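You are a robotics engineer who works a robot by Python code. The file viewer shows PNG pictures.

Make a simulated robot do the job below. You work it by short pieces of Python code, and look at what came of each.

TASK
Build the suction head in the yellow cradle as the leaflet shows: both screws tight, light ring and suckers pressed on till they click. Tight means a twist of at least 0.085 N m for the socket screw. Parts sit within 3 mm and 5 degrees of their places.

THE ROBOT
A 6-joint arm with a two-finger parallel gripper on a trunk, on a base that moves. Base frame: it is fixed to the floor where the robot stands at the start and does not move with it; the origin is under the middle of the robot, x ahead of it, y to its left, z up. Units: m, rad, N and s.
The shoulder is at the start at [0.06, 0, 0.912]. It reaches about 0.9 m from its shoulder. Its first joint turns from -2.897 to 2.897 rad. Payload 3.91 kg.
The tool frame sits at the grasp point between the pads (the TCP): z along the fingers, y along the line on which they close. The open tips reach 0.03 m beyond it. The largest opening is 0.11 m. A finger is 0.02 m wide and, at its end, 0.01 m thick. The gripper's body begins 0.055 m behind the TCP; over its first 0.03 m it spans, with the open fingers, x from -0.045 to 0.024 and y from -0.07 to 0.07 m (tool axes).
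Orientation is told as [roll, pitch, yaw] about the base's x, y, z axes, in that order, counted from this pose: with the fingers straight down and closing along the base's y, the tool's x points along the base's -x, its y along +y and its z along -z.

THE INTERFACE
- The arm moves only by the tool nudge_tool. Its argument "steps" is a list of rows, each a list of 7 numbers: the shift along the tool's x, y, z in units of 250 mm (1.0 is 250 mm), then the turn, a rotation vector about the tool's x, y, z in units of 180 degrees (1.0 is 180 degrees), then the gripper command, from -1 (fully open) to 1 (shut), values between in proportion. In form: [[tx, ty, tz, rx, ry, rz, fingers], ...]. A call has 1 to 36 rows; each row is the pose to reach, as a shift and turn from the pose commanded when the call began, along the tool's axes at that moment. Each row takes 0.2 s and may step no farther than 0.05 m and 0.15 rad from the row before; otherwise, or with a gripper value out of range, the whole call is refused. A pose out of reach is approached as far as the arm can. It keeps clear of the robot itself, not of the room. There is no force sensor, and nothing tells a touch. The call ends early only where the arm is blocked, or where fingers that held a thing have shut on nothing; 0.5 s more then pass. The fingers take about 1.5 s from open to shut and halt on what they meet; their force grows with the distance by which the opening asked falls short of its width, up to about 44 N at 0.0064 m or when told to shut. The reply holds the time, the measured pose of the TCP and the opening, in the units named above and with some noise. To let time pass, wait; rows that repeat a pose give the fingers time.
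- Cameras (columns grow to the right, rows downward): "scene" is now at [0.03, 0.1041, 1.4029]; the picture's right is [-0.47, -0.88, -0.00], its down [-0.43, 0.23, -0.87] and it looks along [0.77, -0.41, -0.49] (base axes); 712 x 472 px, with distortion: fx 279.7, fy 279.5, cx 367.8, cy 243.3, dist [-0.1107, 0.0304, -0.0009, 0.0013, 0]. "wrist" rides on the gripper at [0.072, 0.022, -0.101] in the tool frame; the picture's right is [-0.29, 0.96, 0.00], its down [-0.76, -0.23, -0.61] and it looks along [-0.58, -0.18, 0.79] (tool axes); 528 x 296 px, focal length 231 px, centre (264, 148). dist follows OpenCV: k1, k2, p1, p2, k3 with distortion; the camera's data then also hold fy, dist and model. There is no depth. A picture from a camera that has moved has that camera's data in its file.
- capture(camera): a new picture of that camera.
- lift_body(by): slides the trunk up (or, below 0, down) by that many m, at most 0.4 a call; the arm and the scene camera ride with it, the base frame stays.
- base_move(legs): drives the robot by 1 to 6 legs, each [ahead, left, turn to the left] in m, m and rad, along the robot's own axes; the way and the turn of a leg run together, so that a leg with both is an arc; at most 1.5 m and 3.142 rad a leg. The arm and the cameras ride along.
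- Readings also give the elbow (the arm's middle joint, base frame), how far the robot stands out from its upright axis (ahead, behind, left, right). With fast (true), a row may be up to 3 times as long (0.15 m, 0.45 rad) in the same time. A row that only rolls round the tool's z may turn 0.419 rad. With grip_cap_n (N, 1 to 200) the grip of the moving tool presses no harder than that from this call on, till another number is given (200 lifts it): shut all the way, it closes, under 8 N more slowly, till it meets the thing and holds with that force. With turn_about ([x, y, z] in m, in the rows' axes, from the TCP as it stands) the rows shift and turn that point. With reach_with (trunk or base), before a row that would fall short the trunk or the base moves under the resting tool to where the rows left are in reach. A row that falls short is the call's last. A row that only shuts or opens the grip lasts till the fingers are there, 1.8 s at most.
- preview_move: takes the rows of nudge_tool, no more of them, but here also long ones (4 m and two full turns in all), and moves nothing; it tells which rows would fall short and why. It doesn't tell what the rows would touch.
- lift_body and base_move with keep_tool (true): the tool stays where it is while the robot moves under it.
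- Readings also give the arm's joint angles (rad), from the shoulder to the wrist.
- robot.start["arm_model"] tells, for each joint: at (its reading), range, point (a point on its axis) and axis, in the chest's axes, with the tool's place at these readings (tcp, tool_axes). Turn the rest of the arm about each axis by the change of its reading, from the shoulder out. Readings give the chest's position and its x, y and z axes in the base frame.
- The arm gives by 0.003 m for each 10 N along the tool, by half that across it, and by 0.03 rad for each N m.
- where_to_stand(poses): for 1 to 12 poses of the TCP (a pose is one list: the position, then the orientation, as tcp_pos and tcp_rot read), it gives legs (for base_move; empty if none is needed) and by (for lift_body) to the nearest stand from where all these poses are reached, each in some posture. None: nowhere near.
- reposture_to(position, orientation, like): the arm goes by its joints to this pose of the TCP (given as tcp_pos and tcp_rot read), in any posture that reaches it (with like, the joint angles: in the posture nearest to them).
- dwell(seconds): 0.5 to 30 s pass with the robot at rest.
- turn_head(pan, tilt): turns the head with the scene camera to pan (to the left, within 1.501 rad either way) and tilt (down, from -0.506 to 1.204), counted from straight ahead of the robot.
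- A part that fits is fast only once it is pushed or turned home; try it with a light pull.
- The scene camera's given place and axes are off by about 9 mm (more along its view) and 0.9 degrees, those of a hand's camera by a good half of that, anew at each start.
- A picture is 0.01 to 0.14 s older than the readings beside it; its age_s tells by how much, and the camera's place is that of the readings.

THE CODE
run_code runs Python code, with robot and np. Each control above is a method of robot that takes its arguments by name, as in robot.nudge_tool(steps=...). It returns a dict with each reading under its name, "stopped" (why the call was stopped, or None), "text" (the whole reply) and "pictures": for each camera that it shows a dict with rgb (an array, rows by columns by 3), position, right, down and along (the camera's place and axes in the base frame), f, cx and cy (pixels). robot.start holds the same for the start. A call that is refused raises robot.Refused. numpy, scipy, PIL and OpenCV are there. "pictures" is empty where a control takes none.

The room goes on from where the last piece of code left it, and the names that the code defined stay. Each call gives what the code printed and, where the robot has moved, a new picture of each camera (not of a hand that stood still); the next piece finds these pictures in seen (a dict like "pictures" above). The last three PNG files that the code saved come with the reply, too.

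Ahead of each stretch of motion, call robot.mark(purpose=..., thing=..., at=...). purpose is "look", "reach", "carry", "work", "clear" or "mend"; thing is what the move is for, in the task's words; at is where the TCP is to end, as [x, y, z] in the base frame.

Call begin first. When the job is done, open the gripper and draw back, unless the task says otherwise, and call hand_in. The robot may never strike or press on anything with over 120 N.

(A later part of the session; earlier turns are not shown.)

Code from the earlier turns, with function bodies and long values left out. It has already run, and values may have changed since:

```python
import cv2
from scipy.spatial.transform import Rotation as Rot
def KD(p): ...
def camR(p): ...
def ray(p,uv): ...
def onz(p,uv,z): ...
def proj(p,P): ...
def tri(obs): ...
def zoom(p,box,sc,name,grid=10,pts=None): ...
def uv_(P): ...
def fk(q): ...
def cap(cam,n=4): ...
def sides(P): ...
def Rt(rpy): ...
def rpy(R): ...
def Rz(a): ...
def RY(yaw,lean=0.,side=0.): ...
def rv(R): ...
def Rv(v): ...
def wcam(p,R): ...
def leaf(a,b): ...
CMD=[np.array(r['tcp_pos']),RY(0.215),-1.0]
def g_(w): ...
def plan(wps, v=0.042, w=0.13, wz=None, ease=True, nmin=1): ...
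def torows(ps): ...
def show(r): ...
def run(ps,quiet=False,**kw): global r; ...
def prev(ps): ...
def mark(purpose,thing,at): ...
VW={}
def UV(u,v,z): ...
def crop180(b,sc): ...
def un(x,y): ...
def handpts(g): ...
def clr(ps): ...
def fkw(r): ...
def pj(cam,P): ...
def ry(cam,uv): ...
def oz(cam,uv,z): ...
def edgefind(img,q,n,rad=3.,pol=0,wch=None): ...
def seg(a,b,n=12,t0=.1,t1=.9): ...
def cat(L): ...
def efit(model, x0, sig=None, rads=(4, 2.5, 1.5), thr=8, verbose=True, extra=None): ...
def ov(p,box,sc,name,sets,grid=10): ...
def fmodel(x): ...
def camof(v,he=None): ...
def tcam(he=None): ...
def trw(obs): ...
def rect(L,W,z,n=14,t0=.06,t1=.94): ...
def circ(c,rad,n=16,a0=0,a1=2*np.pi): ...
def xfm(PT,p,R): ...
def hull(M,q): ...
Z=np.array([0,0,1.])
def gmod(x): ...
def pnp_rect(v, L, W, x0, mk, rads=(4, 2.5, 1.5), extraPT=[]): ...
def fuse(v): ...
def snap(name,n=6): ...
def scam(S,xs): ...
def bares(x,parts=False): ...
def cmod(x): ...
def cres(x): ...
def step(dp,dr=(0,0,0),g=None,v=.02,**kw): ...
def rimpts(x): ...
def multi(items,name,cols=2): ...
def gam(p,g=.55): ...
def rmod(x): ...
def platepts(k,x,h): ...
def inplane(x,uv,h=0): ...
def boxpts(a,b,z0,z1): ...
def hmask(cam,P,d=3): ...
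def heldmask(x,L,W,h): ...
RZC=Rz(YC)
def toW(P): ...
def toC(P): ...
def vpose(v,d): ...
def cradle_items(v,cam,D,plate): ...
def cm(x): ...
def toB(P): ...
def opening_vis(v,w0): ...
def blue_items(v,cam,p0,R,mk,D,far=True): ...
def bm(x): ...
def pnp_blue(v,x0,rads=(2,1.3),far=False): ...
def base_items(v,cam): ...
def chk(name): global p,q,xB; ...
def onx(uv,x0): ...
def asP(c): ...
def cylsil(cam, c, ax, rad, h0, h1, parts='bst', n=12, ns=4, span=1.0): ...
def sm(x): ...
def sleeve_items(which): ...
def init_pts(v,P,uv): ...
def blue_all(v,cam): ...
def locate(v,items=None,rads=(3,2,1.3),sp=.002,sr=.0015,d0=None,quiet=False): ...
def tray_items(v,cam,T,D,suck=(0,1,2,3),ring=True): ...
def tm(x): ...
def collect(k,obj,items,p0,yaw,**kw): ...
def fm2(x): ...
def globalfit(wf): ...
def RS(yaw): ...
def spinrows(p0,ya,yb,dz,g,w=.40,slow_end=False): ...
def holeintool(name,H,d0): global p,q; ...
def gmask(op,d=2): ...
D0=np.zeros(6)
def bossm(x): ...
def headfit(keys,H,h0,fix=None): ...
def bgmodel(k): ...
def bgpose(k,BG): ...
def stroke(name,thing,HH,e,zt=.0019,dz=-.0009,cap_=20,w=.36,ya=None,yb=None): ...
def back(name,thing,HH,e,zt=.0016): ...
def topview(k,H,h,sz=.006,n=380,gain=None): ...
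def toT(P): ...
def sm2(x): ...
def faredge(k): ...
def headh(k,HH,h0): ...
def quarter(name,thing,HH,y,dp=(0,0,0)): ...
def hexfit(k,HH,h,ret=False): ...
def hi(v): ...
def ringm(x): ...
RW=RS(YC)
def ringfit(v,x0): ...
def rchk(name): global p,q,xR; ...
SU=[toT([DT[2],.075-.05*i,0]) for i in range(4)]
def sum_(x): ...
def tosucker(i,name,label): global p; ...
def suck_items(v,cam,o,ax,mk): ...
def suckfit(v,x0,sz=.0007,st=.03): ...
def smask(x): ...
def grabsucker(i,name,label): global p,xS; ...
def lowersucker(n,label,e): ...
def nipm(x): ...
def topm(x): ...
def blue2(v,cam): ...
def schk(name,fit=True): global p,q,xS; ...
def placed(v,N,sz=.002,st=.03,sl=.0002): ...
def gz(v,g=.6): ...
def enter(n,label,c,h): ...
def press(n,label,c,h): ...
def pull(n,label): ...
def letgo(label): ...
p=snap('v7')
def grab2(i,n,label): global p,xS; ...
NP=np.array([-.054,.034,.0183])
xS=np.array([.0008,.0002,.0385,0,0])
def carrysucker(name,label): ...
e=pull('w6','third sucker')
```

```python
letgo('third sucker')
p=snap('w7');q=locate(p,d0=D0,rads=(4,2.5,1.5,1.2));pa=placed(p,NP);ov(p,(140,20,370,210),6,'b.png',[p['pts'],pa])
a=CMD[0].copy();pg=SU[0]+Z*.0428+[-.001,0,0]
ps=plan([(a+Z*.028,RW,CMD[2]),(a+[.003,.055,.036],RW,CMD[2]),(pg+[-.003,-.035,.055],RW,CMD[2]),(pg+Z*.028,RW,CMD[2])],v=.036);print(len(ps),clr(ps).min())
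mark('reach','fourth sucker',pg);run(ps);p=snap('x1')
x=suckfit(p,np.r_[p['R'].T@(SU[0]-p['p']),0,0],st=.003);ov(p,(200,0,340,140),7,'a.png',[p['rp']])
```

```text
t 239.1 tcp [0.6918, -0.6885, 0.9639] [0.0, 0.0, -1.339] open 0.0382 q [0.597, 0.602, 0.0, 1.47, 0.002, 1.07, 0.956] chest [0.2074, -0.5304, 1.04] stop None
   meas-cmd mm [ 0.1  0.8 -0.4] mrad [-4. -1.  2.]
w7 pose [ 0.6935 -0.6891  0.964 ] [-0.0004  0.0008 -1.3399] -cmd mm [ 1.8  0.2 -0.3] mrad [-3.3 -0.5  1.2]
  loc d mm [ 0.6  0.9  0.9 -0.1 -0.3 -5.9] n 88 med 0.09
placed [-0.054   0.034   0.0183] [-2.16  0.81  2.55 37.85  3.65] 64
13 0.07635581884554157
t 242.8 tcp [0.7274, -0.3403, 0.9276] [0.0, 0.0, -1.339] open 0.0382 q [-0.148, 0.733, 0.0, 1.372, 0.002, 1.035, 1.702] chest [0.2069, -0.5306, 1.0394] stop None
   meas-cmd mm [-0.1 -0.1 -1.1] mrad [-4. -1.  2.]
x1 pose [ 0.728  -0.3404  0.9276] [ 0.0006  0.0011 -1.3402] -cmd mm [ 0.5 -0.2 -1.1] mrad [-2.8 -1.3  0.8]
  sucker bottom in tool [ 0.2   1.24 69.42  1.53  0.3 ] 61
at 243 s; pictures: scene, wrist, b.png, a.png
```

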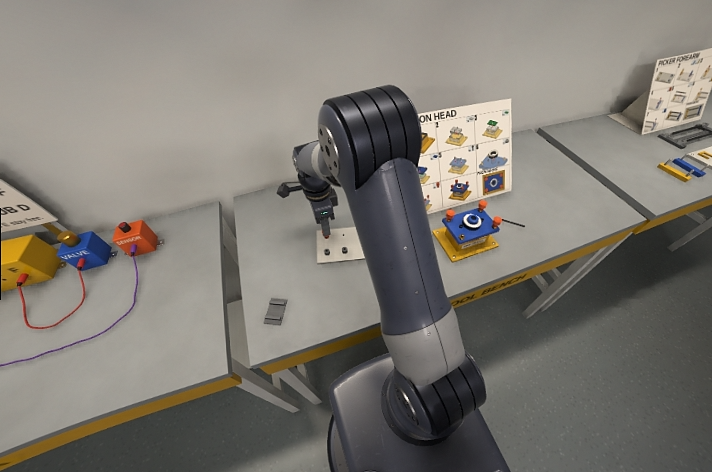

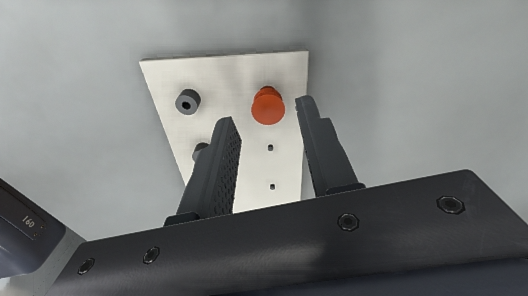

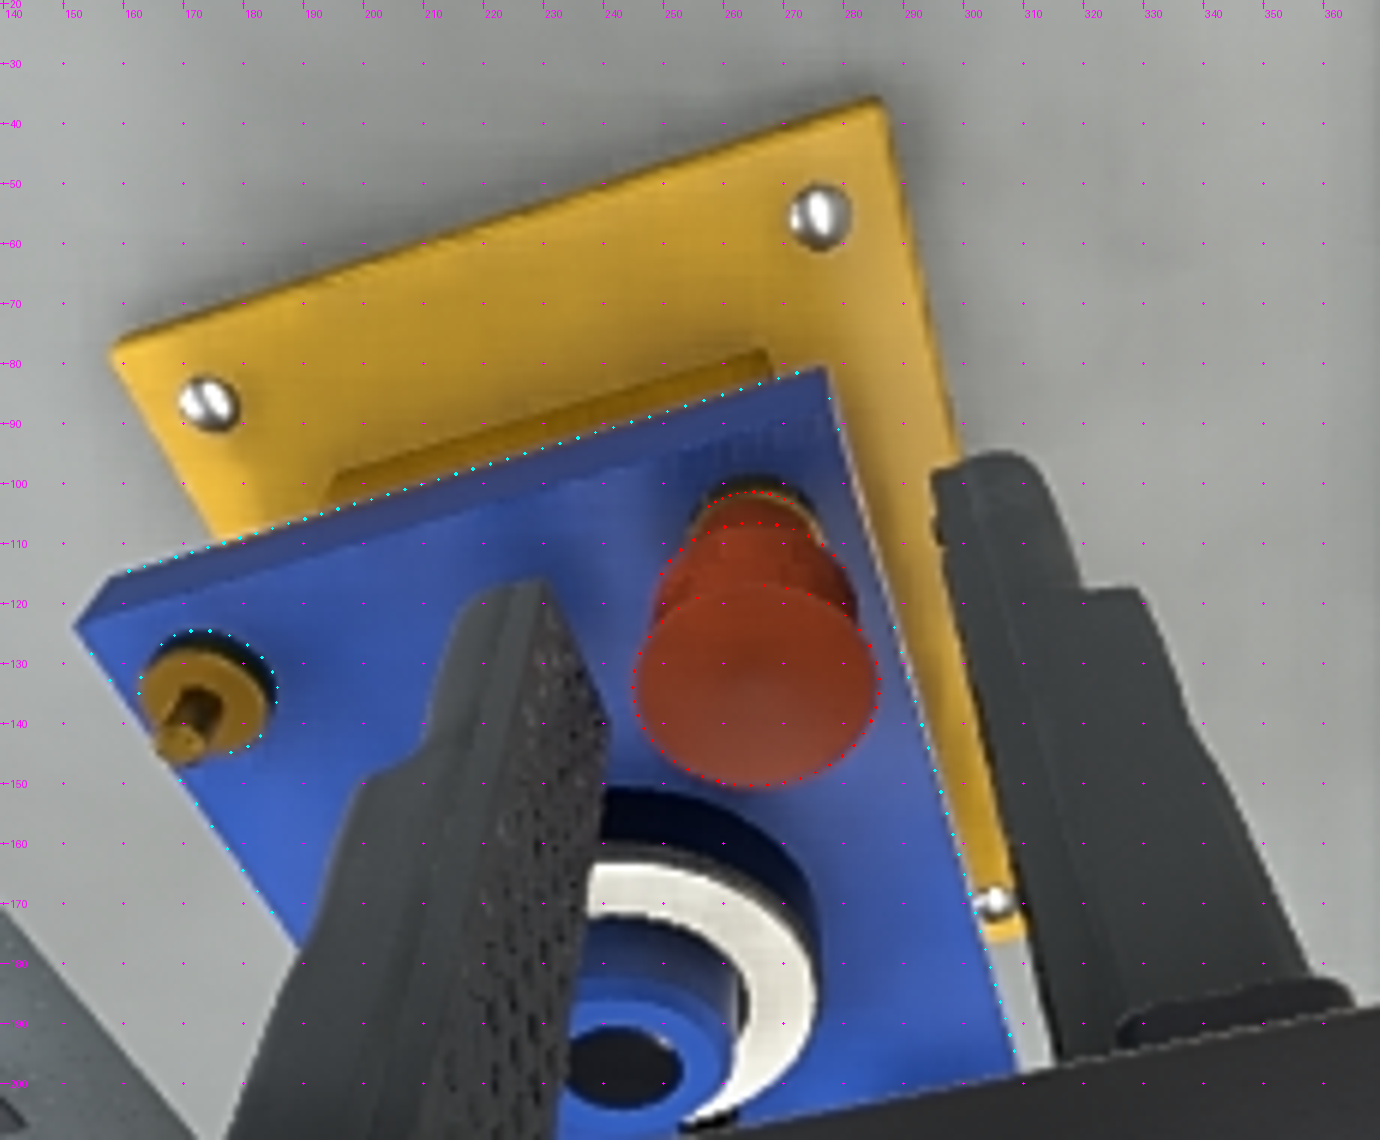

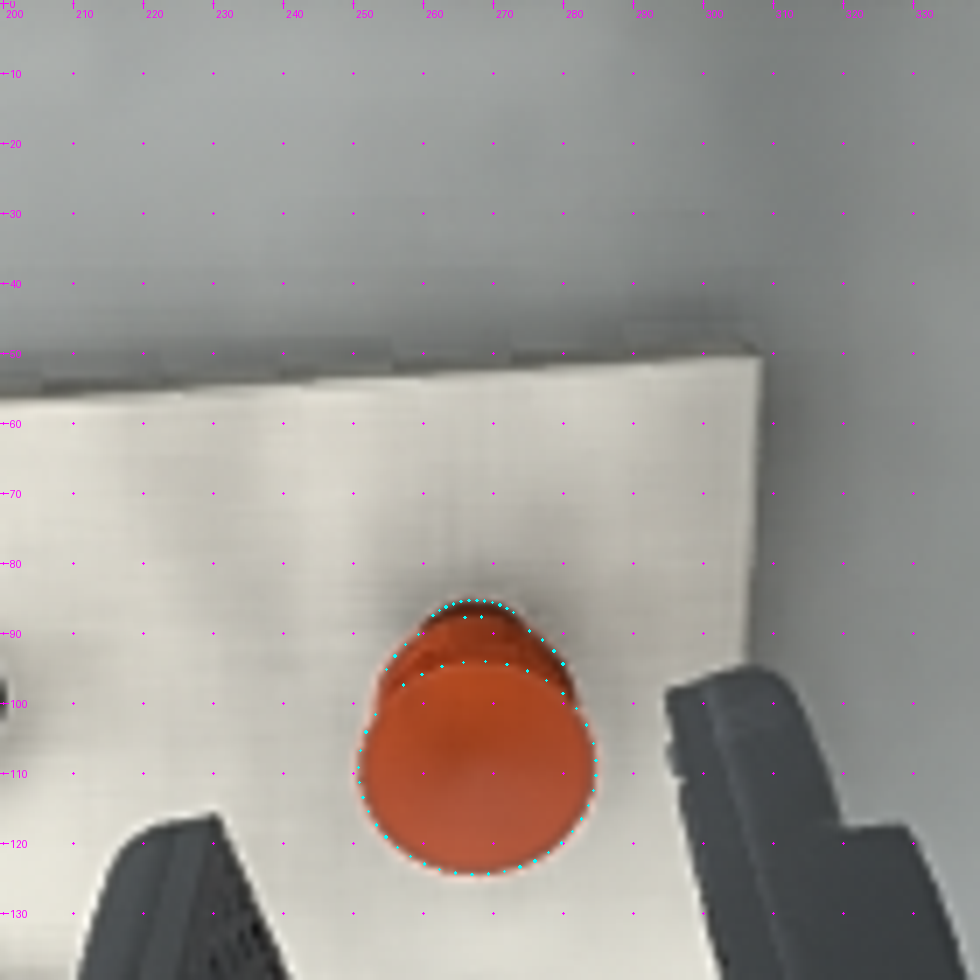

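```python
NP=np.array([-.054,-.034,.0183])
ok=grab2(0,'x2','fourth sucker');print(ok)
multi([(gz(p),(240,90,290,160),10,[p['rp']]),(gz(VW['w2']),(240,90,290,160),10)],'c.png')
if ok:
    xS=np.array([xS[0]+xS[3]*.027,xS[1],xS[2],0,xS[4]]);print(xS)
    e=carrysucker('x3','fourth sucker')
```

```text
sucker bottom in tool [ 0.2   1.24 69.42  1.53  0.3 ] 61
t 243.9 tcp [0.7293, -0.3393, 0.9054] [-0.002, 0.0, -1.339] open 0.0352 q [-0.148, 0.773, 0.0, 1.381, 0.0, 0.988, 1.702] chest [0.2069, -0.5306, 1.0394] stop None
   meas-cmd mm [ 0.9  0.5 -1.8] mrad [-4.5  0.9  2. ]
x2a pose [ 0.7293 -0.3401  0.9055] [-0.0014  0.0005 -1.3396] -cmd mm [ 1.  -0.3 -1.8] mrad [-3.8  0.4  1.4]
  sucker bottom in tool [ 0.13 -0.19 46.99  0.57  0.47] 63
  sucker bottom in tool [ 0.15 -0.19 46.97  0.6   0.46] 63
t 245.8 tcp [0.7299, -0.3404, 0.8985] [0.002, 0.002, -1.339] open 0.0204 q [-0.147, 0.785, 0.0, 1.388, 0.003, 0.965, 1.7] chest [0.2069, -0.5306, 1.0394] stop None
   meas-cmd mm [ 2.1 -0.7 -0.8] mrad [-1.6 -2.5  2. ]
x2 pose [ 0.7297 -0.3408  0.8981] [ 0.0022  0.0024 -1.3401] -cmd mm [ 1.9 -1.  -1.2] mrad [-1.2 -2.6  0.9]
  sucker bottom in tool [ 0.81 -0.6  39.2  -4.   37.25] 39
True
[ 0.0007 -0.0006  0.0392  0.      0.0372]
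15 0.10031602605232107 [[-384.0, 147.0, -32.0], [-380.0, 145.0, -3.0], [-356.0, 133.0, 14.0], [-329.0, 118.0, 24.0], [-301.0, 102.0, 31.0], [-272.0, 87.0, 37.0], [-244.0, 71.0, 41.0], [-216.0, 55.0, 44.0], [-189.0, 36.0, 47.0], [-164.0, 16.0, 49.0], [-137.0, -3.0, 51.0], [-108.0, -18.0, 52.0], [-77.0, -28.0, 50.0], [-56.0, -34.0, 43.0], [-54.0, -34.0, 32.0]]
t 249.9 tcp [0.6294, -0.7031, 0.9787] [-0.002, 0.0, -1.339] open 0.0203 q [0.688, 0.459, 0.0, 1.642, 0.0, 1.042, 0.866] chest [0.207, -0.5298, 1.0412] stop None
   meas-cmd mm [ 2.8 -0.3  0.6] mrad [-4.5  0.9  2. ]
x3 pose [ 0.6293 -0.7027  0.9789] [-0.0018  0.0011 -1.3392] -cmd mm [2.6 0.1 0.8] mrad [-3.3  1.   1.8]
  loc d mm [-1.2  0.2 -1.  -1.1  0.2 -6. ] n 84 med 0.07
  sucker bottom over flange mm [-0.53  0.47 13.31] give [0.5 2.6 0.8]
at 250 s; pictures: scene, wrist, c.png, a.png, b.png
```

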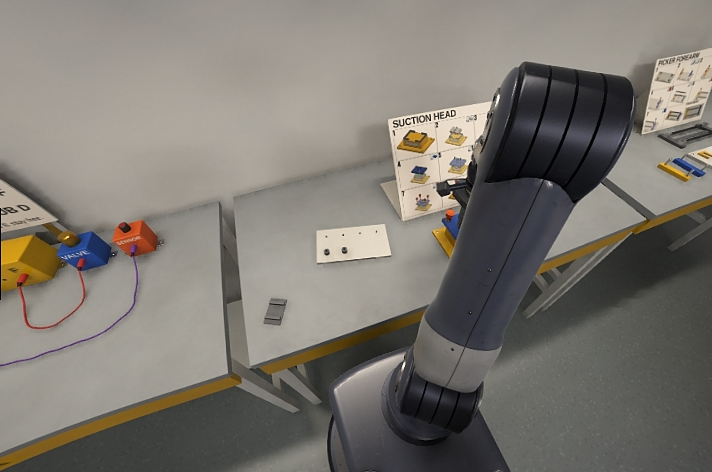

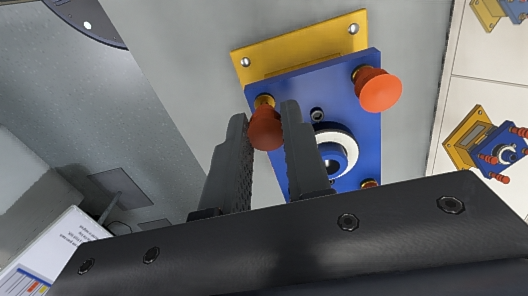

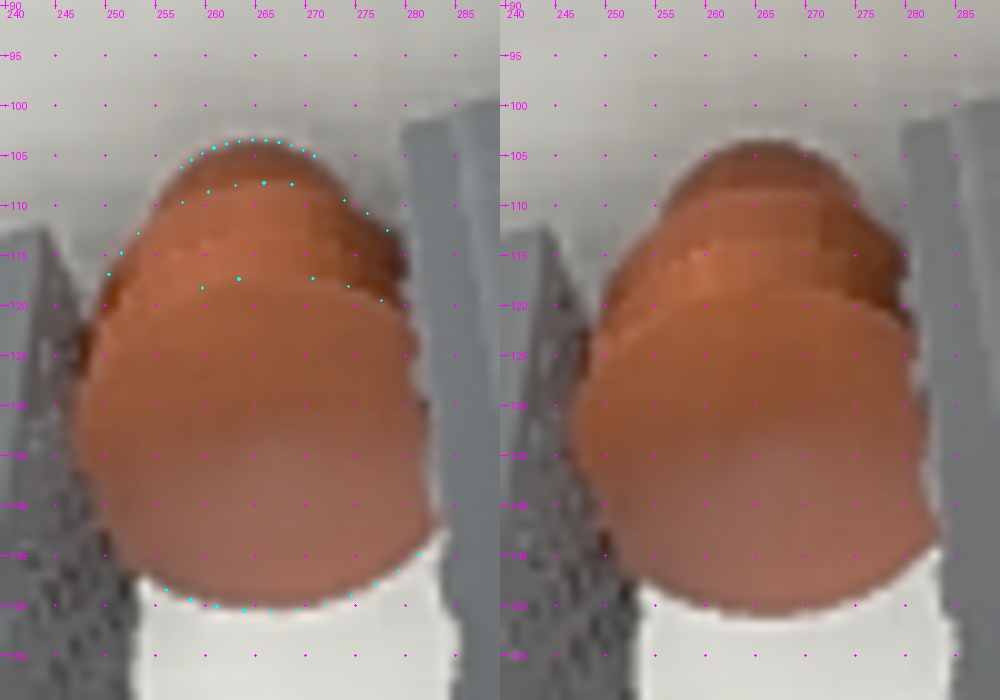

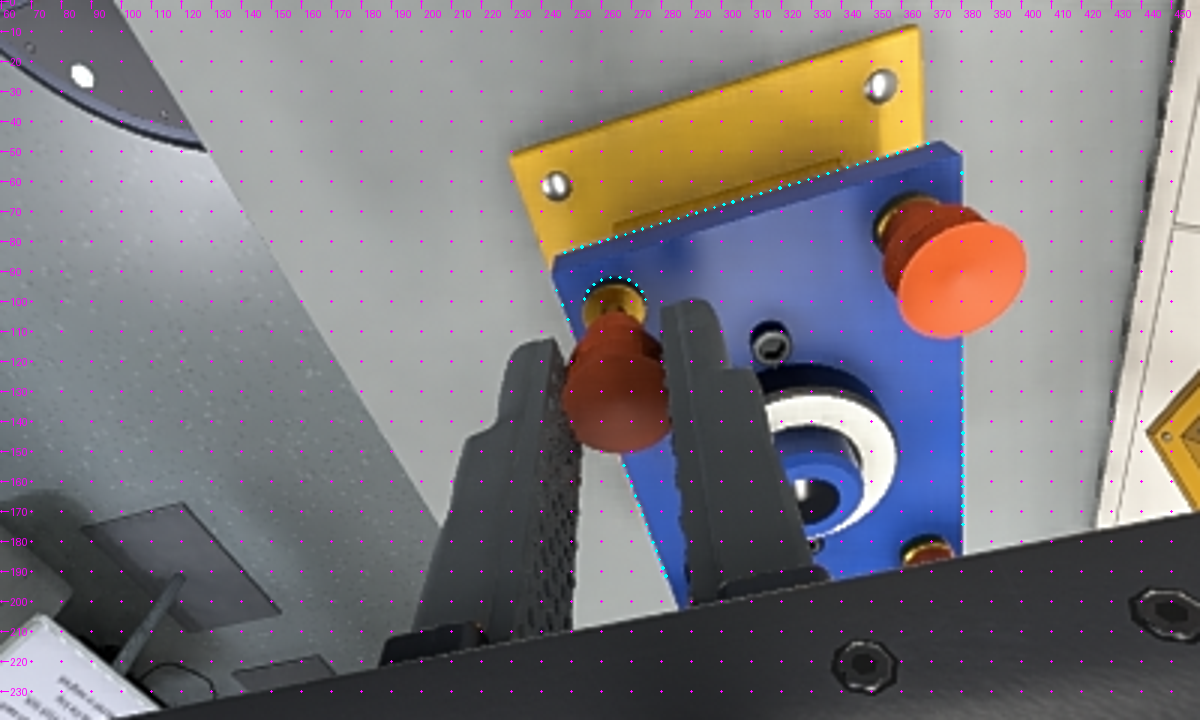

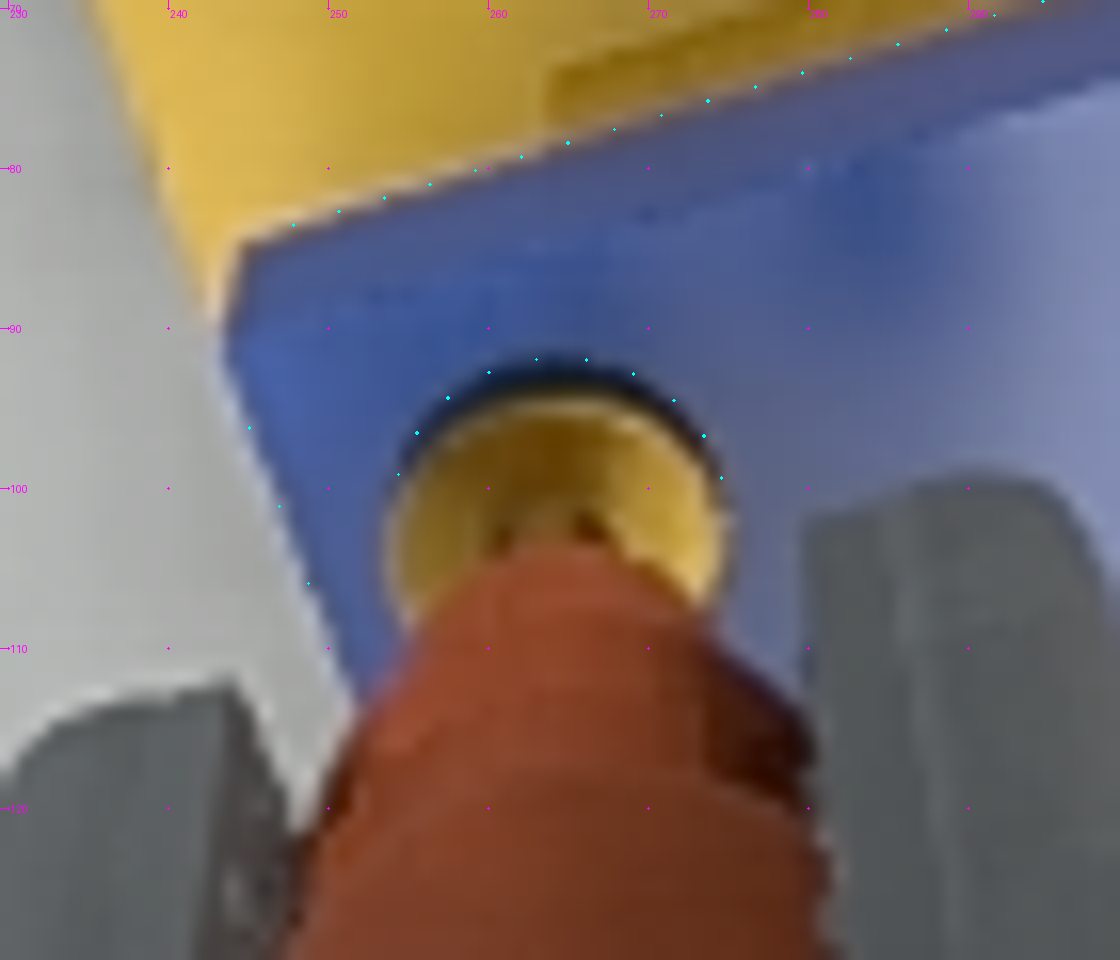

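```python
e=enter('x4','fourth sucker',[0,.0002],.013)
if e[2]<.0075: e=press('x5','fourth sucker',[0,-.0005],e[2])
multi([(gz(VW['x4'],.8),(240,80,300,160),10),(gz(p,.8),(240,80,300,160),10)],'a.png')
multi([(VW['x3'],(350,168,385,195),18),(VW['x3'],(300,95,365,185),8)],'b.png')
```

```text
t 251.7 tcp [0.6278, -0.7025, 0.9691] [-0.002, 0.0, -1.339] open 0.0203 q [0.688, 0.469, 0.0, 1.655, 0.0, 1.018, 0.867] chest [0.207, -0.5299, 1.0412] stop None
   meas-cmd mm [ 1.   0.2 -1.5] mrad [-4.5  0.9  2. ]
x4 pose [ 0.6285 -0.7025  0.9707] [-0.0016  0.0007 -1.3394] -cmd mm [1.7 0.2 0.1] mrad [-3.7  0.7  1.6]
  loc d mm [-1.3  0.4 -0.6 -1.1 -0.2 -2.1] n 82 med 0.10
  sucker bottom over flange mm [-1.04 -0.22  5.45] give [0.2 1.7 0.1]
t 252.7 tcp [0.6267, -0.7038, 0.9663] [0.004, 0.0, -1.341] open 0.0203 q [0.689, 0.478, 0.0, 1.663, 0.003, 0.998, 0.864] chest [0.2045, -0.5295, 1.0407] stop None
   meas-cmd mm [ 0.4 -0.9  5.2] mrad [-3.1 -4.9 -0. ]
x5 pose [ 0.6264 -0.7032  0.9666] [ 0.0038  0.0001 -1.3408] -cmd mm [ 0.1 -0.3  5.4] mrad [-3.  -4.7  0.2]
  loc d mm [ 0.6  0.6 -0.9 -0.4 -0.3 -1.1] n 75 med 0.11
  sucker bottom over flange mm [-0.63 -0.3   1.1 ] give [0.4 0.  5.4]
at 253 s; pictures: scene, wrist, a.png, b.png
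```

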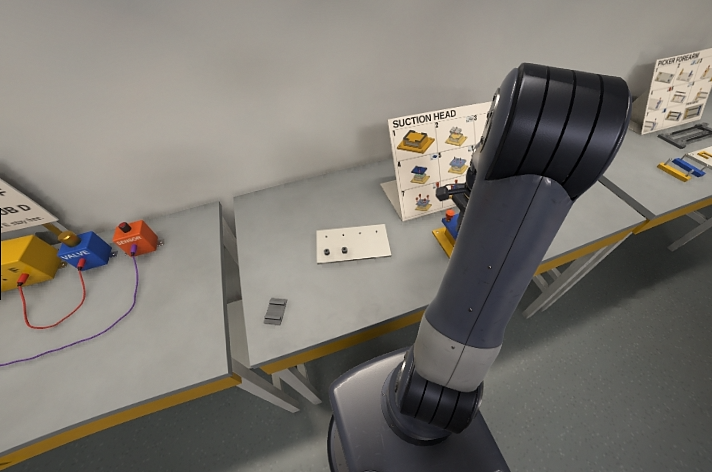

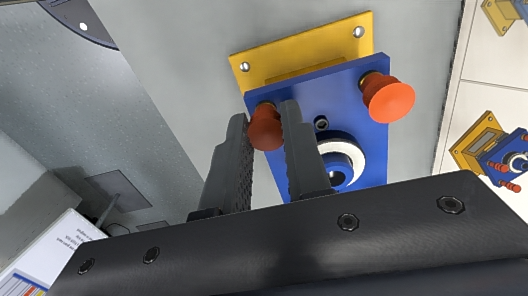

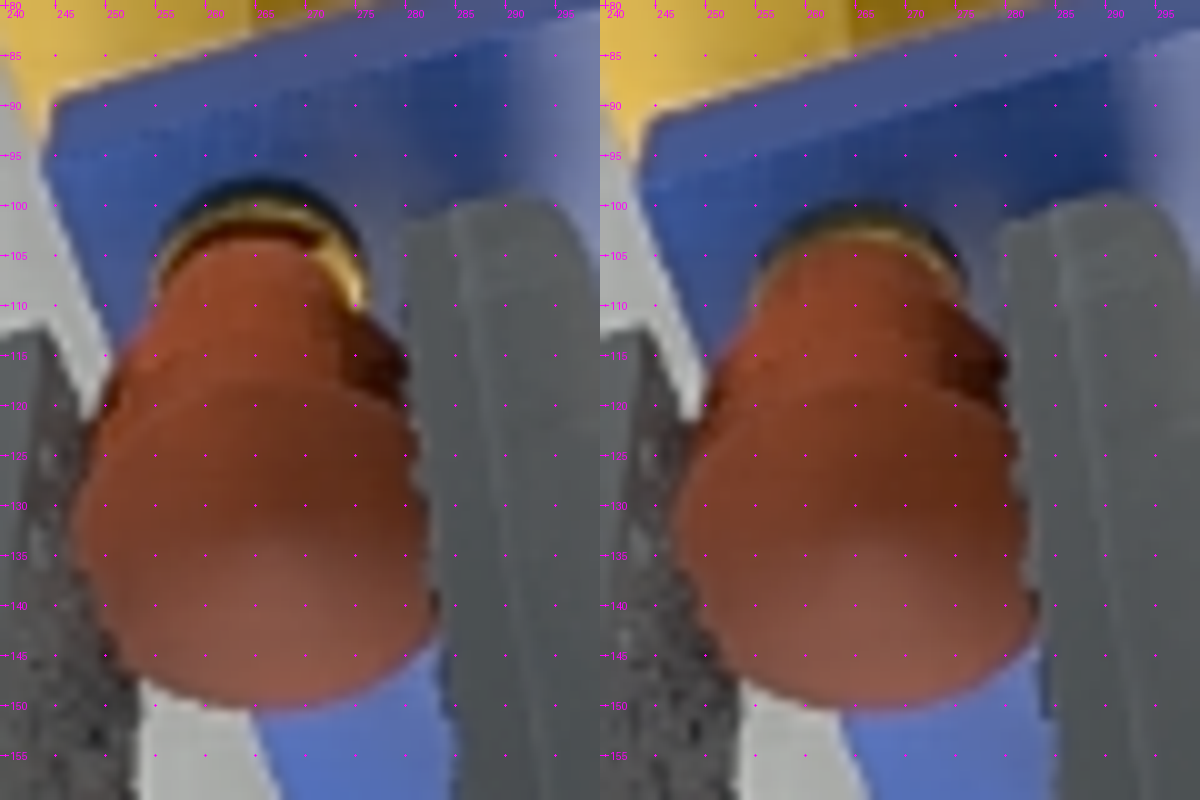

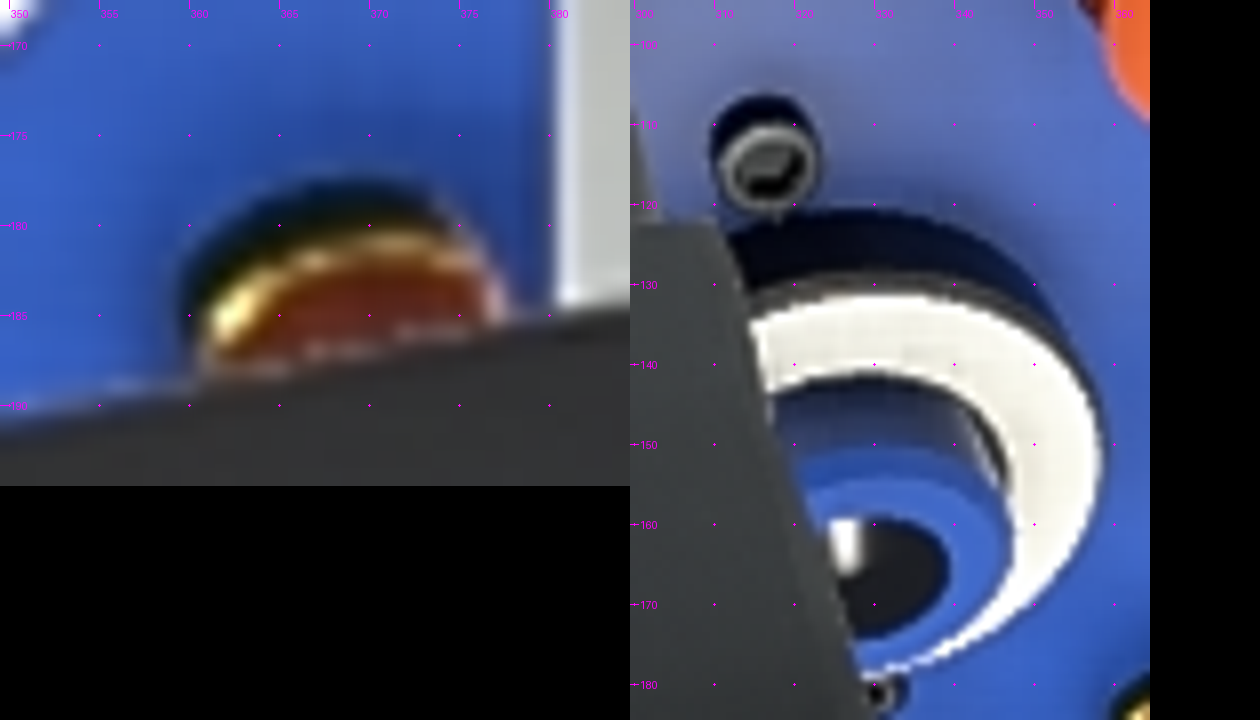

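```python
e=pull('x6','fourth sucker')
```

```text
t 253.7 tcp [0.6276, -0.7037, 0.9719] [-0.001, 0.0, -1.339] open 0.0203 q [0.688, 0.469, 0.0, 1.658, 0.0, 1.018, 0.866] chest [0.205, -0.5298, 1.0406] stop None
   meas-cmd mm [ 1.3 -0.8  1.1] mrad [-4.2 -0.   2. ]
x6 pose [ 0.6269 -0.7023  0.9708] [-0.0017  0.0018 -1.3398] -cmd mm [0.6 0.5 0. ] mrad [-2.6  1.1  1.2]
  loc d mm [-0.   0.  -0.8 -0.9 -0.1 -3.1] n 81 med 0.11
  sucker bottom over flange mm [-1.02 -0.6   5.39] give [-0.4  0.7  0. ]
at 254 s; pictures: scene, wrist, a.png
```

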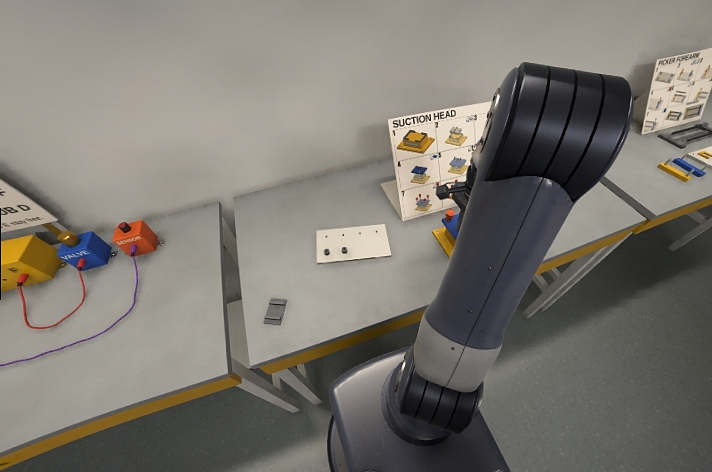

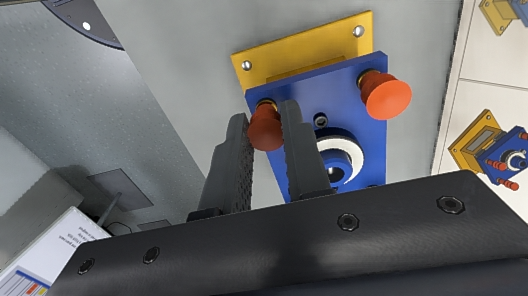

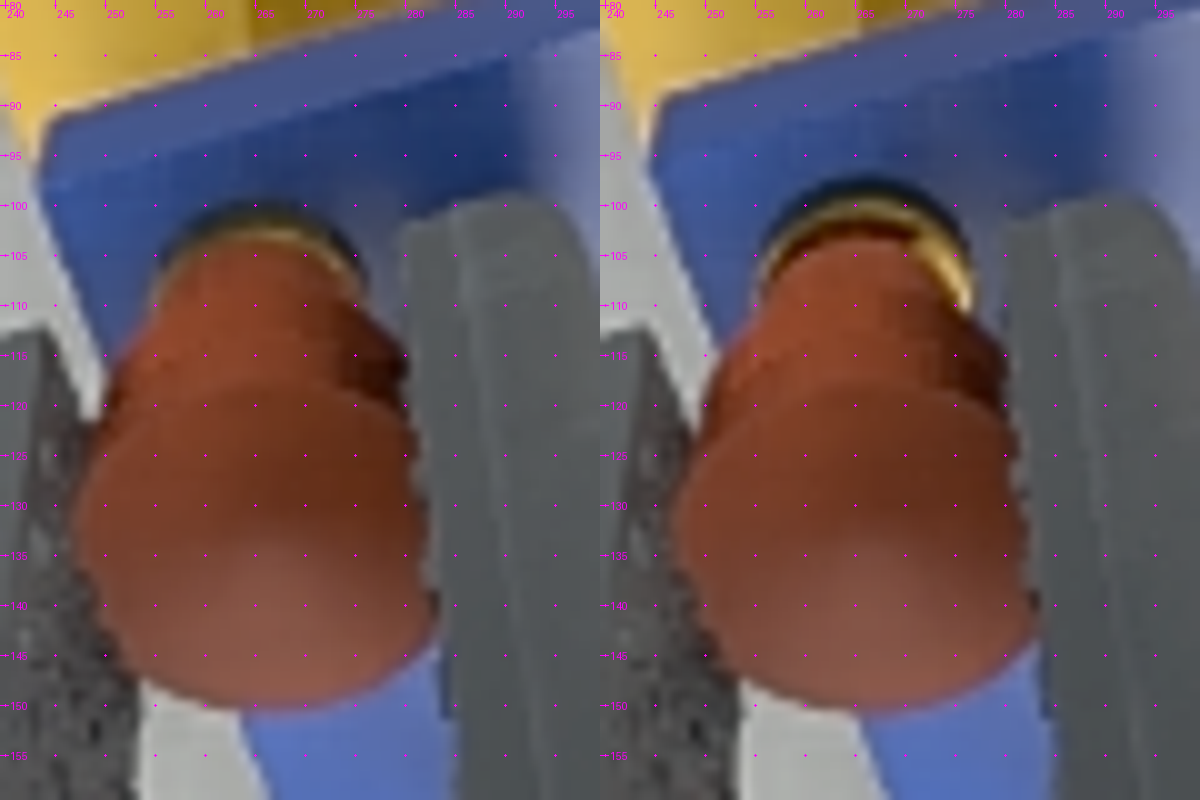

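```python
for a_,b_ in [('u8','u10'),('v5','v6'),('w5','w6'),('x5','x6')]:
    BG=bgmodel(a_);qa=bgpose(a_,BG);qb=bgpose(b_,BG);s=np.array([0,0,.039])
    la=locate(VW[a_],d0=D0,rads=(4,2.5,1.5,1.2),sr=.02,quiet=True);lb=locate(VW[b_],d0=D0,rads=(4,2.5,1.5,1.2),sr=.02,quiet=True)
    print('   hand vs room',np.round(RZC.T@(qb['p']+qb['R']@s-qa['p']-qa['R']@s)*1e3,2),'hand vs plate',np.round(RZC.T@(lb['p']+lb['R']@s-la['p']-la['R']@s)*1e3,2))
RW0=RW.copy();RW=RW0@Rot.from_rotvec([-.04,0,0]).as_matrix()
a=CMD[0].copy();b=a+Z*.0085+(RW0-RW)@xS[:3]+RZC@np.array([.0002,.0007,0])
mark('mend','fourth sucker',b)
run([(a+Z*.005,RW0,1),((a+b)/2+Z*.004,RW0@Rot.from_rotvec([-.02,0,0]).as_matrix(),1),(b,RW,1)])
e=schk('x7',False);ov(gz(p,.8),(230,70,300,160),12,'b.png',[p['pts']])
```

```text
u8 bg pose-cmd mm [1.72 0.26 5.87] mrad [-2.38 -1.53  2.29] n 3566 med 0.00 q7 0.791
u10 bg pose-cmd mm [ 1.36  0.4  -3.5 ] mrad [-2.03 -4.63  1.56] n 3542 med 0.06 q7 0.789
   hand vs room [-0.21 -0.2   1.03] hand vs plate [-1.14  0.15  1.23]
v5 bg pose-cmd mm [0.98 0.11 5.42] mrad [-6.42 -1.77  2.  ] n 2278 med 0.00 q7 0.698
v6 bg pose-cmd mm [ 2.    0.43 -2.22] mrad [-5.45  1.03  1.67] n 2225 med 0.07 q7 0.702
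   hand vs room [-0.14  0.97  1.98] hand vs plate [-0.08 -0.03  0.31]
w5 bg pose-cmd mm [1.46 1.46 6.18] mrad [-2.22 -1.16  1.92] n 3461 med 0.00 q7 0.956
w6 bg pose-cmd mm [ 1.66  0.93 -2.15] mrad [5.42 0.07 0.45] n 3415 med 0.07 q7 0.951
   hand vs room [0.26 0.09 2.06] hand vs plate [ 0.35 -0.1  -0.19]
x5 bg pose-cmd mm [ 0.1  -0.34  5.43] mrad [-3.03 -4.73  0.2 ] n 2534 med 0.00 q7 0.864
x6 bg pose-cmd mm [-0.34  0.16  0.22] mrad [-3.72  1.79 -0.16] n 2475 med 0.08 q7 0.866
   hand vs room [-0.62 -0.57  4.42] hand vs plate [-0.48 -0.12  4.43]
t 254.6 tcp [0.6268, -0.703, 0.9795] [0.042, 0.0, -1.339] open 0.0203 q [0.703, 0.44, 0.0, 1.67, 0.033, 0.998, 0.834] chest [0.2049, -0.5298, 1.0405] stop None
   meas-cmd mm [1.3 0.2 0.3] mrad [-3.5 -3.   2. ]
x7 pose [ 0.6268 -0.703   0.9795] [ 0.0426 -0.0008 -1.34  ] -cmd mm [1.3 0.2 0.3] mrad [-4.2 -3.7  1. ]
  loc d mm [ 0.2  0.3 -1.1 -0.8  0.  -3. ] n 85 med 0.09
  sucker bottom over flange mm [-0.52  1.16 13.85] give [0.1 1.3 0.3]
at 255 s; pictures: scene, wrist, b.png
```

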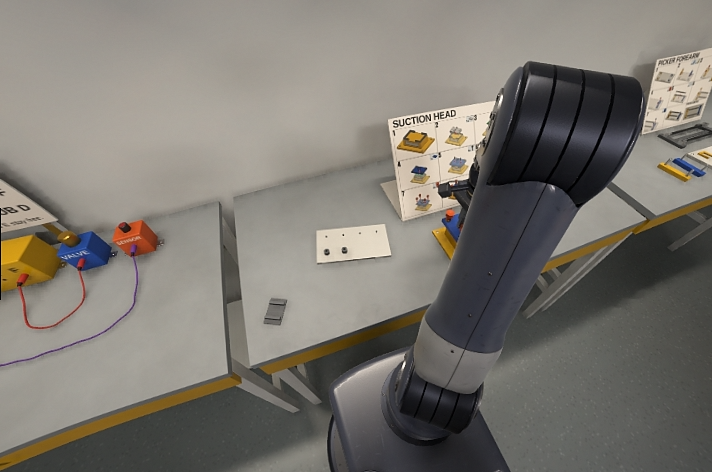

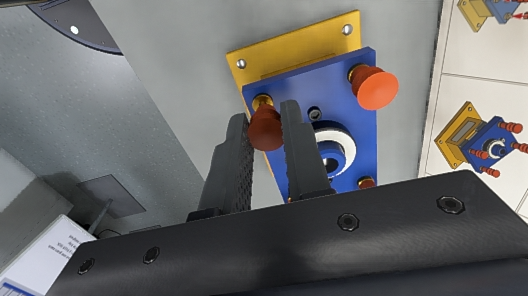

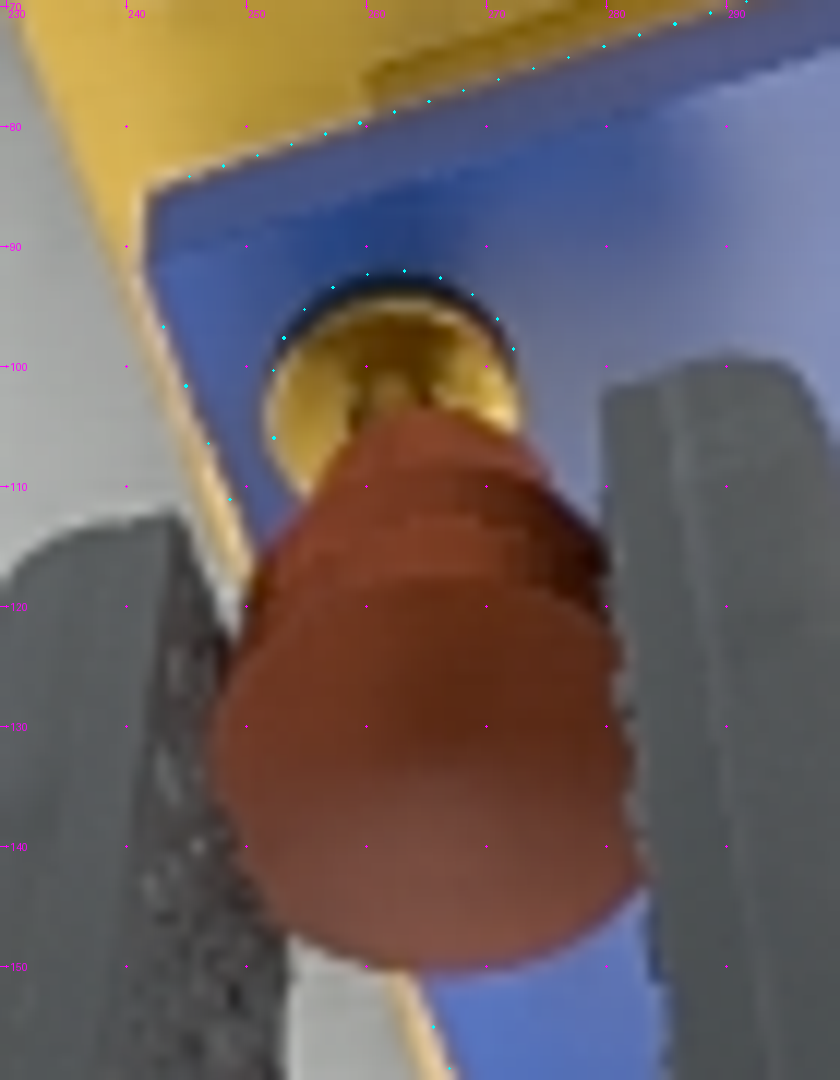

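```python
def shift(a,b,box):
    A=VW[a]['f32'].mean(2).astype(np.float32);B=VW[b]['f32'].mean(2).astype(np.float32);W=np.float32([[1,0,box[0]],[0,1,box[1]]])
    c,W=cv2.findTransformECC(A[box[1]:box[3],box[0]:box[2]].copy(),B,W,cv2.MOTION_TRANSLATION,(3,100,1e-6),None,3);return W[:,2]-box[:2]
BG=bgmodel('u8');qa=bgpose('u8',BG)
for k in['u7','u9','u10']:
    qb=bgpose(k,BG)
    for nm,P,h in[('nipple',[.054,-.034,.019],15),('screw',[.035,0,.02],11),('lens',[0,0,.038],22),('flange',[.0465,.036,.016],4),]:
        P=toW(np.array([P]));ua=pj(camof(qa),P)[0];ub=pj(camof(qb),P)[0];c=np.round(ua).astype(int);w=max(h,9)
        print('  ',nm,'if plate still',np.round(ub-ua,2),'seen',np.round(shift('u8',k,np.array([c[0]-w,c[1]-h,c[0]+w,c[1]+h])),2))
x=suckfit(p,xS,sz=.0003,st=.05);print(np.round((toC(q['p']+q['R']@x[:3])-NP)*1e3,2))
multi([(gz(VW['x3'],.8),(240,85,295,160),10),(gz(p,.8),(240,85,295,160),10,[p['rp']])],'a.png')
```

```text
u8 bg pose-cmd mm [1.72 0.26 5.87] mrad [-2.38 -1.53  2.29] n 3566 med 0.00 q7 0.791
u7 bg pose-cmd mm [ 1.89 -0.08  0.27] mrad [-0.95 -1.7   2.33] n 3534 med 0.06 q7 0.789
   nipple if plate still [ 1.6  -3.86] seen [ 1.98 -3.98]
   screw if plate still [ 1.07 -3.52] seen [ 1.18 -3.73]
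   lens if plate still [ 2.59 -3.22] seen [ 2.72 -3.48]
   flange if plate still [-0.32 -3.39] seen [ 0.33 -3.86]
u9 bg pose-cmd mm [ 1.66  0.11 -2.73] mrad [-2.25 -2.65  1.47] n 3557 med 0.06 q7 0.791
   nipple if plate still [ 0.05 -0.21] seen [ 0.01 -0.07]
   screw if plate still [ 0.02 -0.28] seen [0.09 0.09]
   lens if plate still [ 0.03 -0.33] seen [0.02 0.04]
   flange if plate still [-0.01 -0.35] seen [-0.22 -0.32]
u10 bg pose-cmd mm [ 1.36  0.4  -3.5 ] mrad [-2.03 -4.63  1.56] n 3542 med 0.06 q7 0.789
   nipple if plate still [ 0.78 -0.43] seen [0.4  0.02]
   screw if plate still [ 0.71 -0.39] seen [0.21 0.  ]
   lens if plate still [ 1.27 -0.16] seen [ 0.4  -0.08]
   flange if plate still [ 0.35 -0.48] seen [ 0.54 -0.19]
  sucker bottom in tool [ 0.84 -0.21 39.01 -4.62 17.43] 38
[-0.66  1.54 14.06]
at 255 s; pictures: a.png
```

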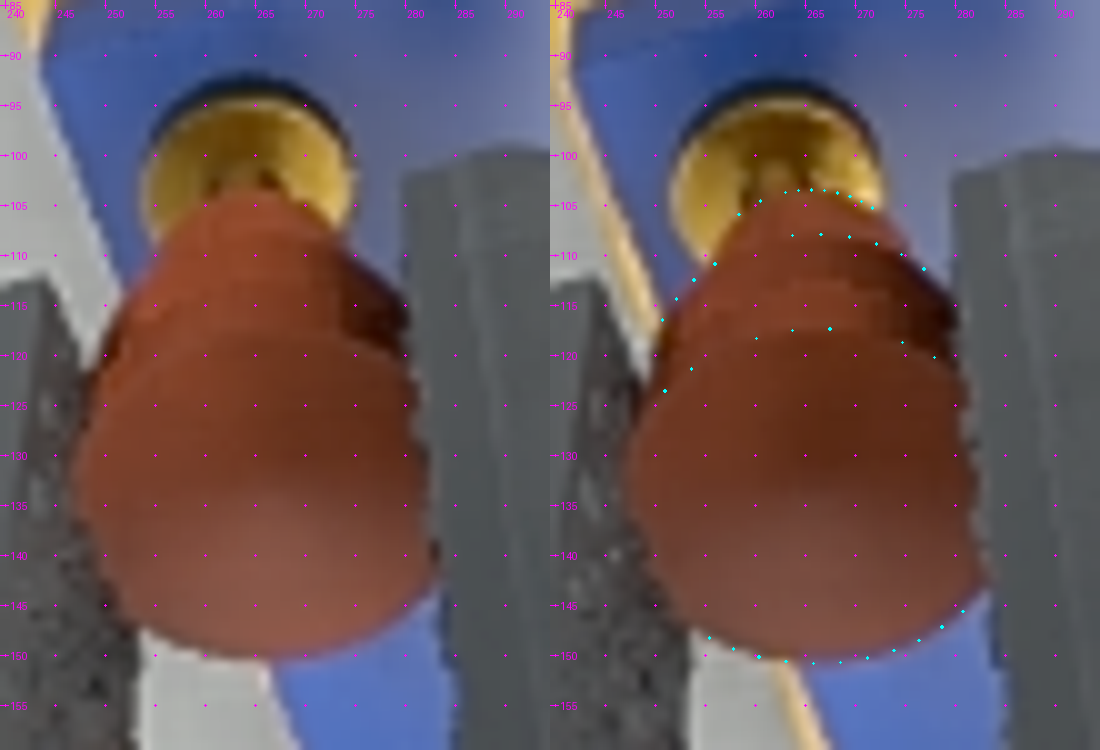

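```python
xS=np.array([.00075,-.0002,.0391,0,.018]);R1=RW.copy();RW=RW0@Rot.from_rotvec([-.018,0,0]).as_matrix()
c=(RZC.T@((R1-RW)@xS[:3]))[:2]+[0,-.0011];print(c)
def press(n,label,c,h,ov_=.0057):
    a=CMD[0].copy();d=RZC@np.r_[c,0];L=h-.0011+ov_-(p['p'][2]-a[2])
    mark('work',label,a+d-Z*(h-.0011))
    run([(a-Z*L*f+d*min(1,2*f),RW,1) for f in(.3,.6,.85,1)]);return schk(n,False)
e=enter('x8','fourth sucker',c,.0138)
if e[2]<.0075: e=press('x9','fourth sucker',[0,0],e[2],.0075)
multi([(gz(VW['x8'],.8),(240,80,300,160),10),(gz(p,.8),(240,80,300,160),10)],'a.png')
```

```text
[ 0.     -0.0002]
t 256.3 tcp [0.6275, -0.7033, 0.9719] [0.015, -0.001, -1.34] open 0.0203 q [0.695, 0.463, 0.0, 1.667, 0.012, 1.0, 0.853] chest [0.2049, -0.5298, 1.0405] stop None
   meas-cmd mm [2.2 0.  1. ] mrad [-5.7  1.7  1. ]
x8 pose [ 0.6261 -0.7028  0.9712] [ 0.0156 -0.0002 -1.3409] -cmd mm [0.8 0.5 0.2] mrad [-4.8  1.3  0.1]
  loc d mm [ 0.8  0.1 -0.8 -0.8 -0.2 -2.8] n 83 med 0.11
  sucker bottom over flange mm [-0.6   0.38  5.91] give [-0.3  0.8  0.2]
t 257.3 tcp [0.6256, -0.7033, 0.9667] [0.015, -0.005, -1.34] open 0.0203 q [0.693, 0.471, 0.0, 1.674, 0.009, 0.983, 0.857] chest [0.2041, -0.5295, 1.0409] stop None
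   meas-cmd mm [0.3 0.  7.8] mrad [-9.6  0.8  1. ]
x9 pose [ 0.6254 -0.703   0.9662] [ 0.0152 -0.0041 -1.3407] -cmd mm [0.  0.3 7.4] mrad [-8.6  0.8  0.3]
  loc d mm [ 1.   0.2 -1.  -0.5 -0.2 -1.4] n 76 med 0.10
  sucker bottom over flange mm [-0.55 -0.17  0.75] give [-0.3  0.1  7.4]
at 257 s; pictures: scene, wrist, a.png
```

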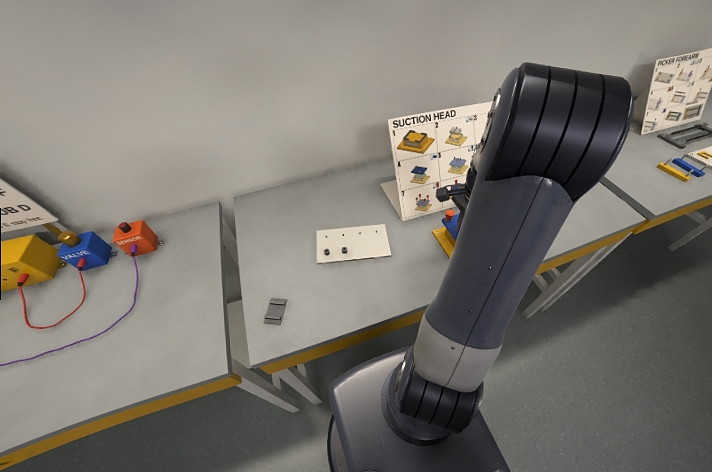

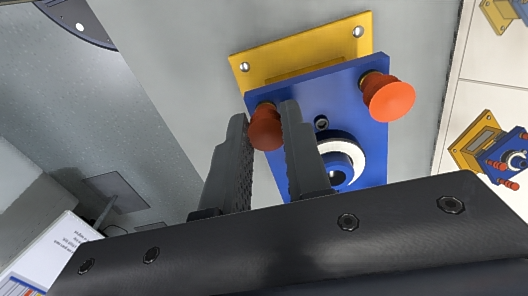

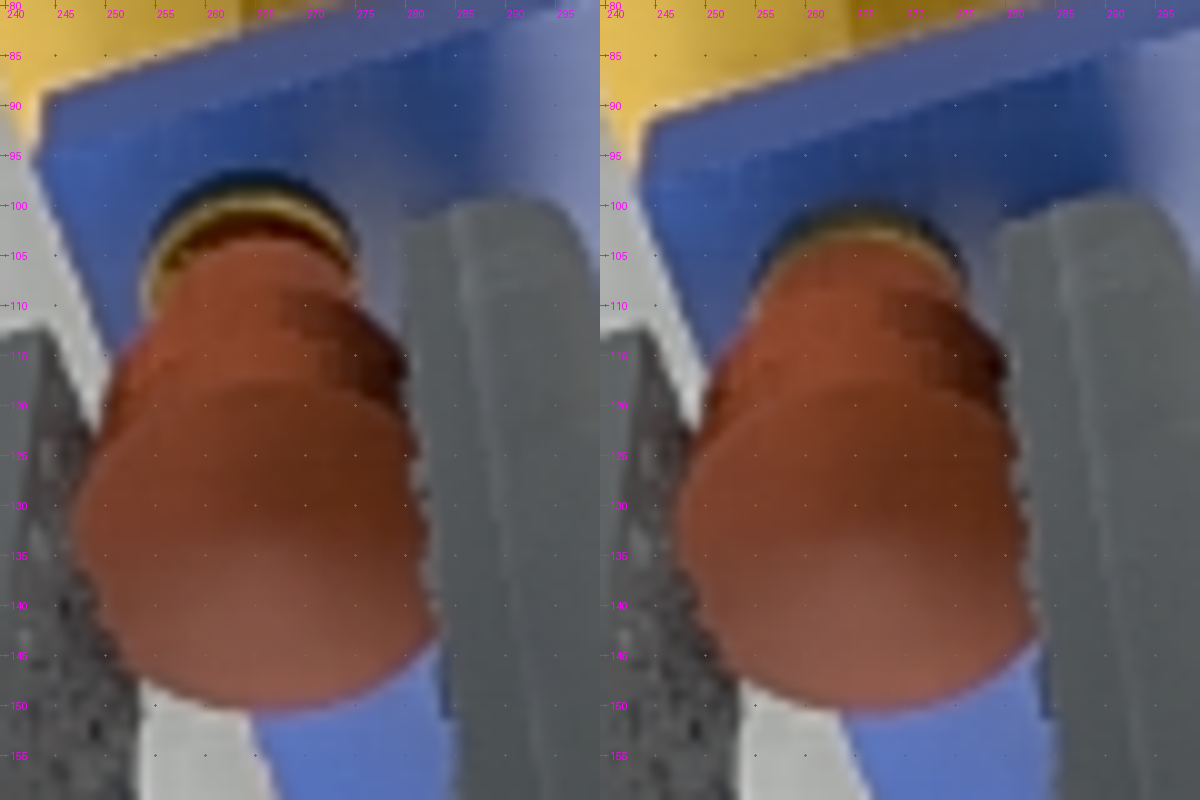

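```python
def pull(n,label,up=.0036):
    v0=p;k0=[k for k in VW if VW[k] is p][0];a=CMD[0].copy();L=p['p'][2]-a[2]+up
    mark('work',label,p['p']+Z*.001)
    run([(a+Z*L*f,RW,1) for f in(.4,.7,.88,1)]);e=schk(n,False)
    multi([(gz(v0,.8),(240,80,300,160),10),(gz(p,.8),(240,80,300,160),10)],'a.png')
    BG=bgmodel(k0);qa=bgpose(k0,BG);qb=bgpose(n,BG);s=np.array([0,0,.039])
    la=locate(v0,d0=D0,rads=(4,2.5,1.5,1.2),sr=.02,quiet=True);lb=locate(p,d0=D0,rads=(4,2.5,1.5,1.2),sr=.02,quiet=True)
    print('   hand vs room',np.round(RZC.T@(qb['p']+qb['R']@s-qa['p']-qa['R']@s)*1e3,2),'hand vs plate',np.round(RZC.T@(lb['p']+lb['R']@s-la['p']-la['R']@s)*1e3,2));return e
e=pull('x10','fourth sucker')
```

```text
t 258.2 tcp [0.626, -0.7035, 0.9671] [0.013, -0.003, -1.34] open 0.0203 q [0.693, 0.468, 0.0, 1.674, 0.009, 0.988, 0.857] chest [0.2065, -0.5308, 1.0388] stop None
   meas-cmd mm [ 0.7 -0.2 -2.7] mrad [-8.1  3.2  1. ]
x10 pose [ 0.6266 -0.7031  0.9661] [ 0.0135 -0.001  -1.3407] -cmd mm [ 1.3  0.2 -3.8] mrad [-6.   3.1  0.4]
  loc d mm [ 0.   0.4 -0.3 -0.3 -0.3 -1.8] n 77 med 0.10
  sucker bottom over flange mm [-0.68  0.04  1.26] give [ 0.1  1.3 -3.8]
x9 bg pose-cmd mm [0.05 0.31 7.38] mrad [-8.61  0.81  0.29] n 2537 med 0.00 q7 0.857
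x10 bg pose-cmd mm [ 0.42  0.29 -3.25] mrad [-7.75  2.85  0.11] n 2531 med 0.05 q7 0.857
   hand vs room [0.06 0.29 0.35] hand vs plate [-0.12  0.18  0.52]
at 258 s; pictures: scene, wrist, a.png
```

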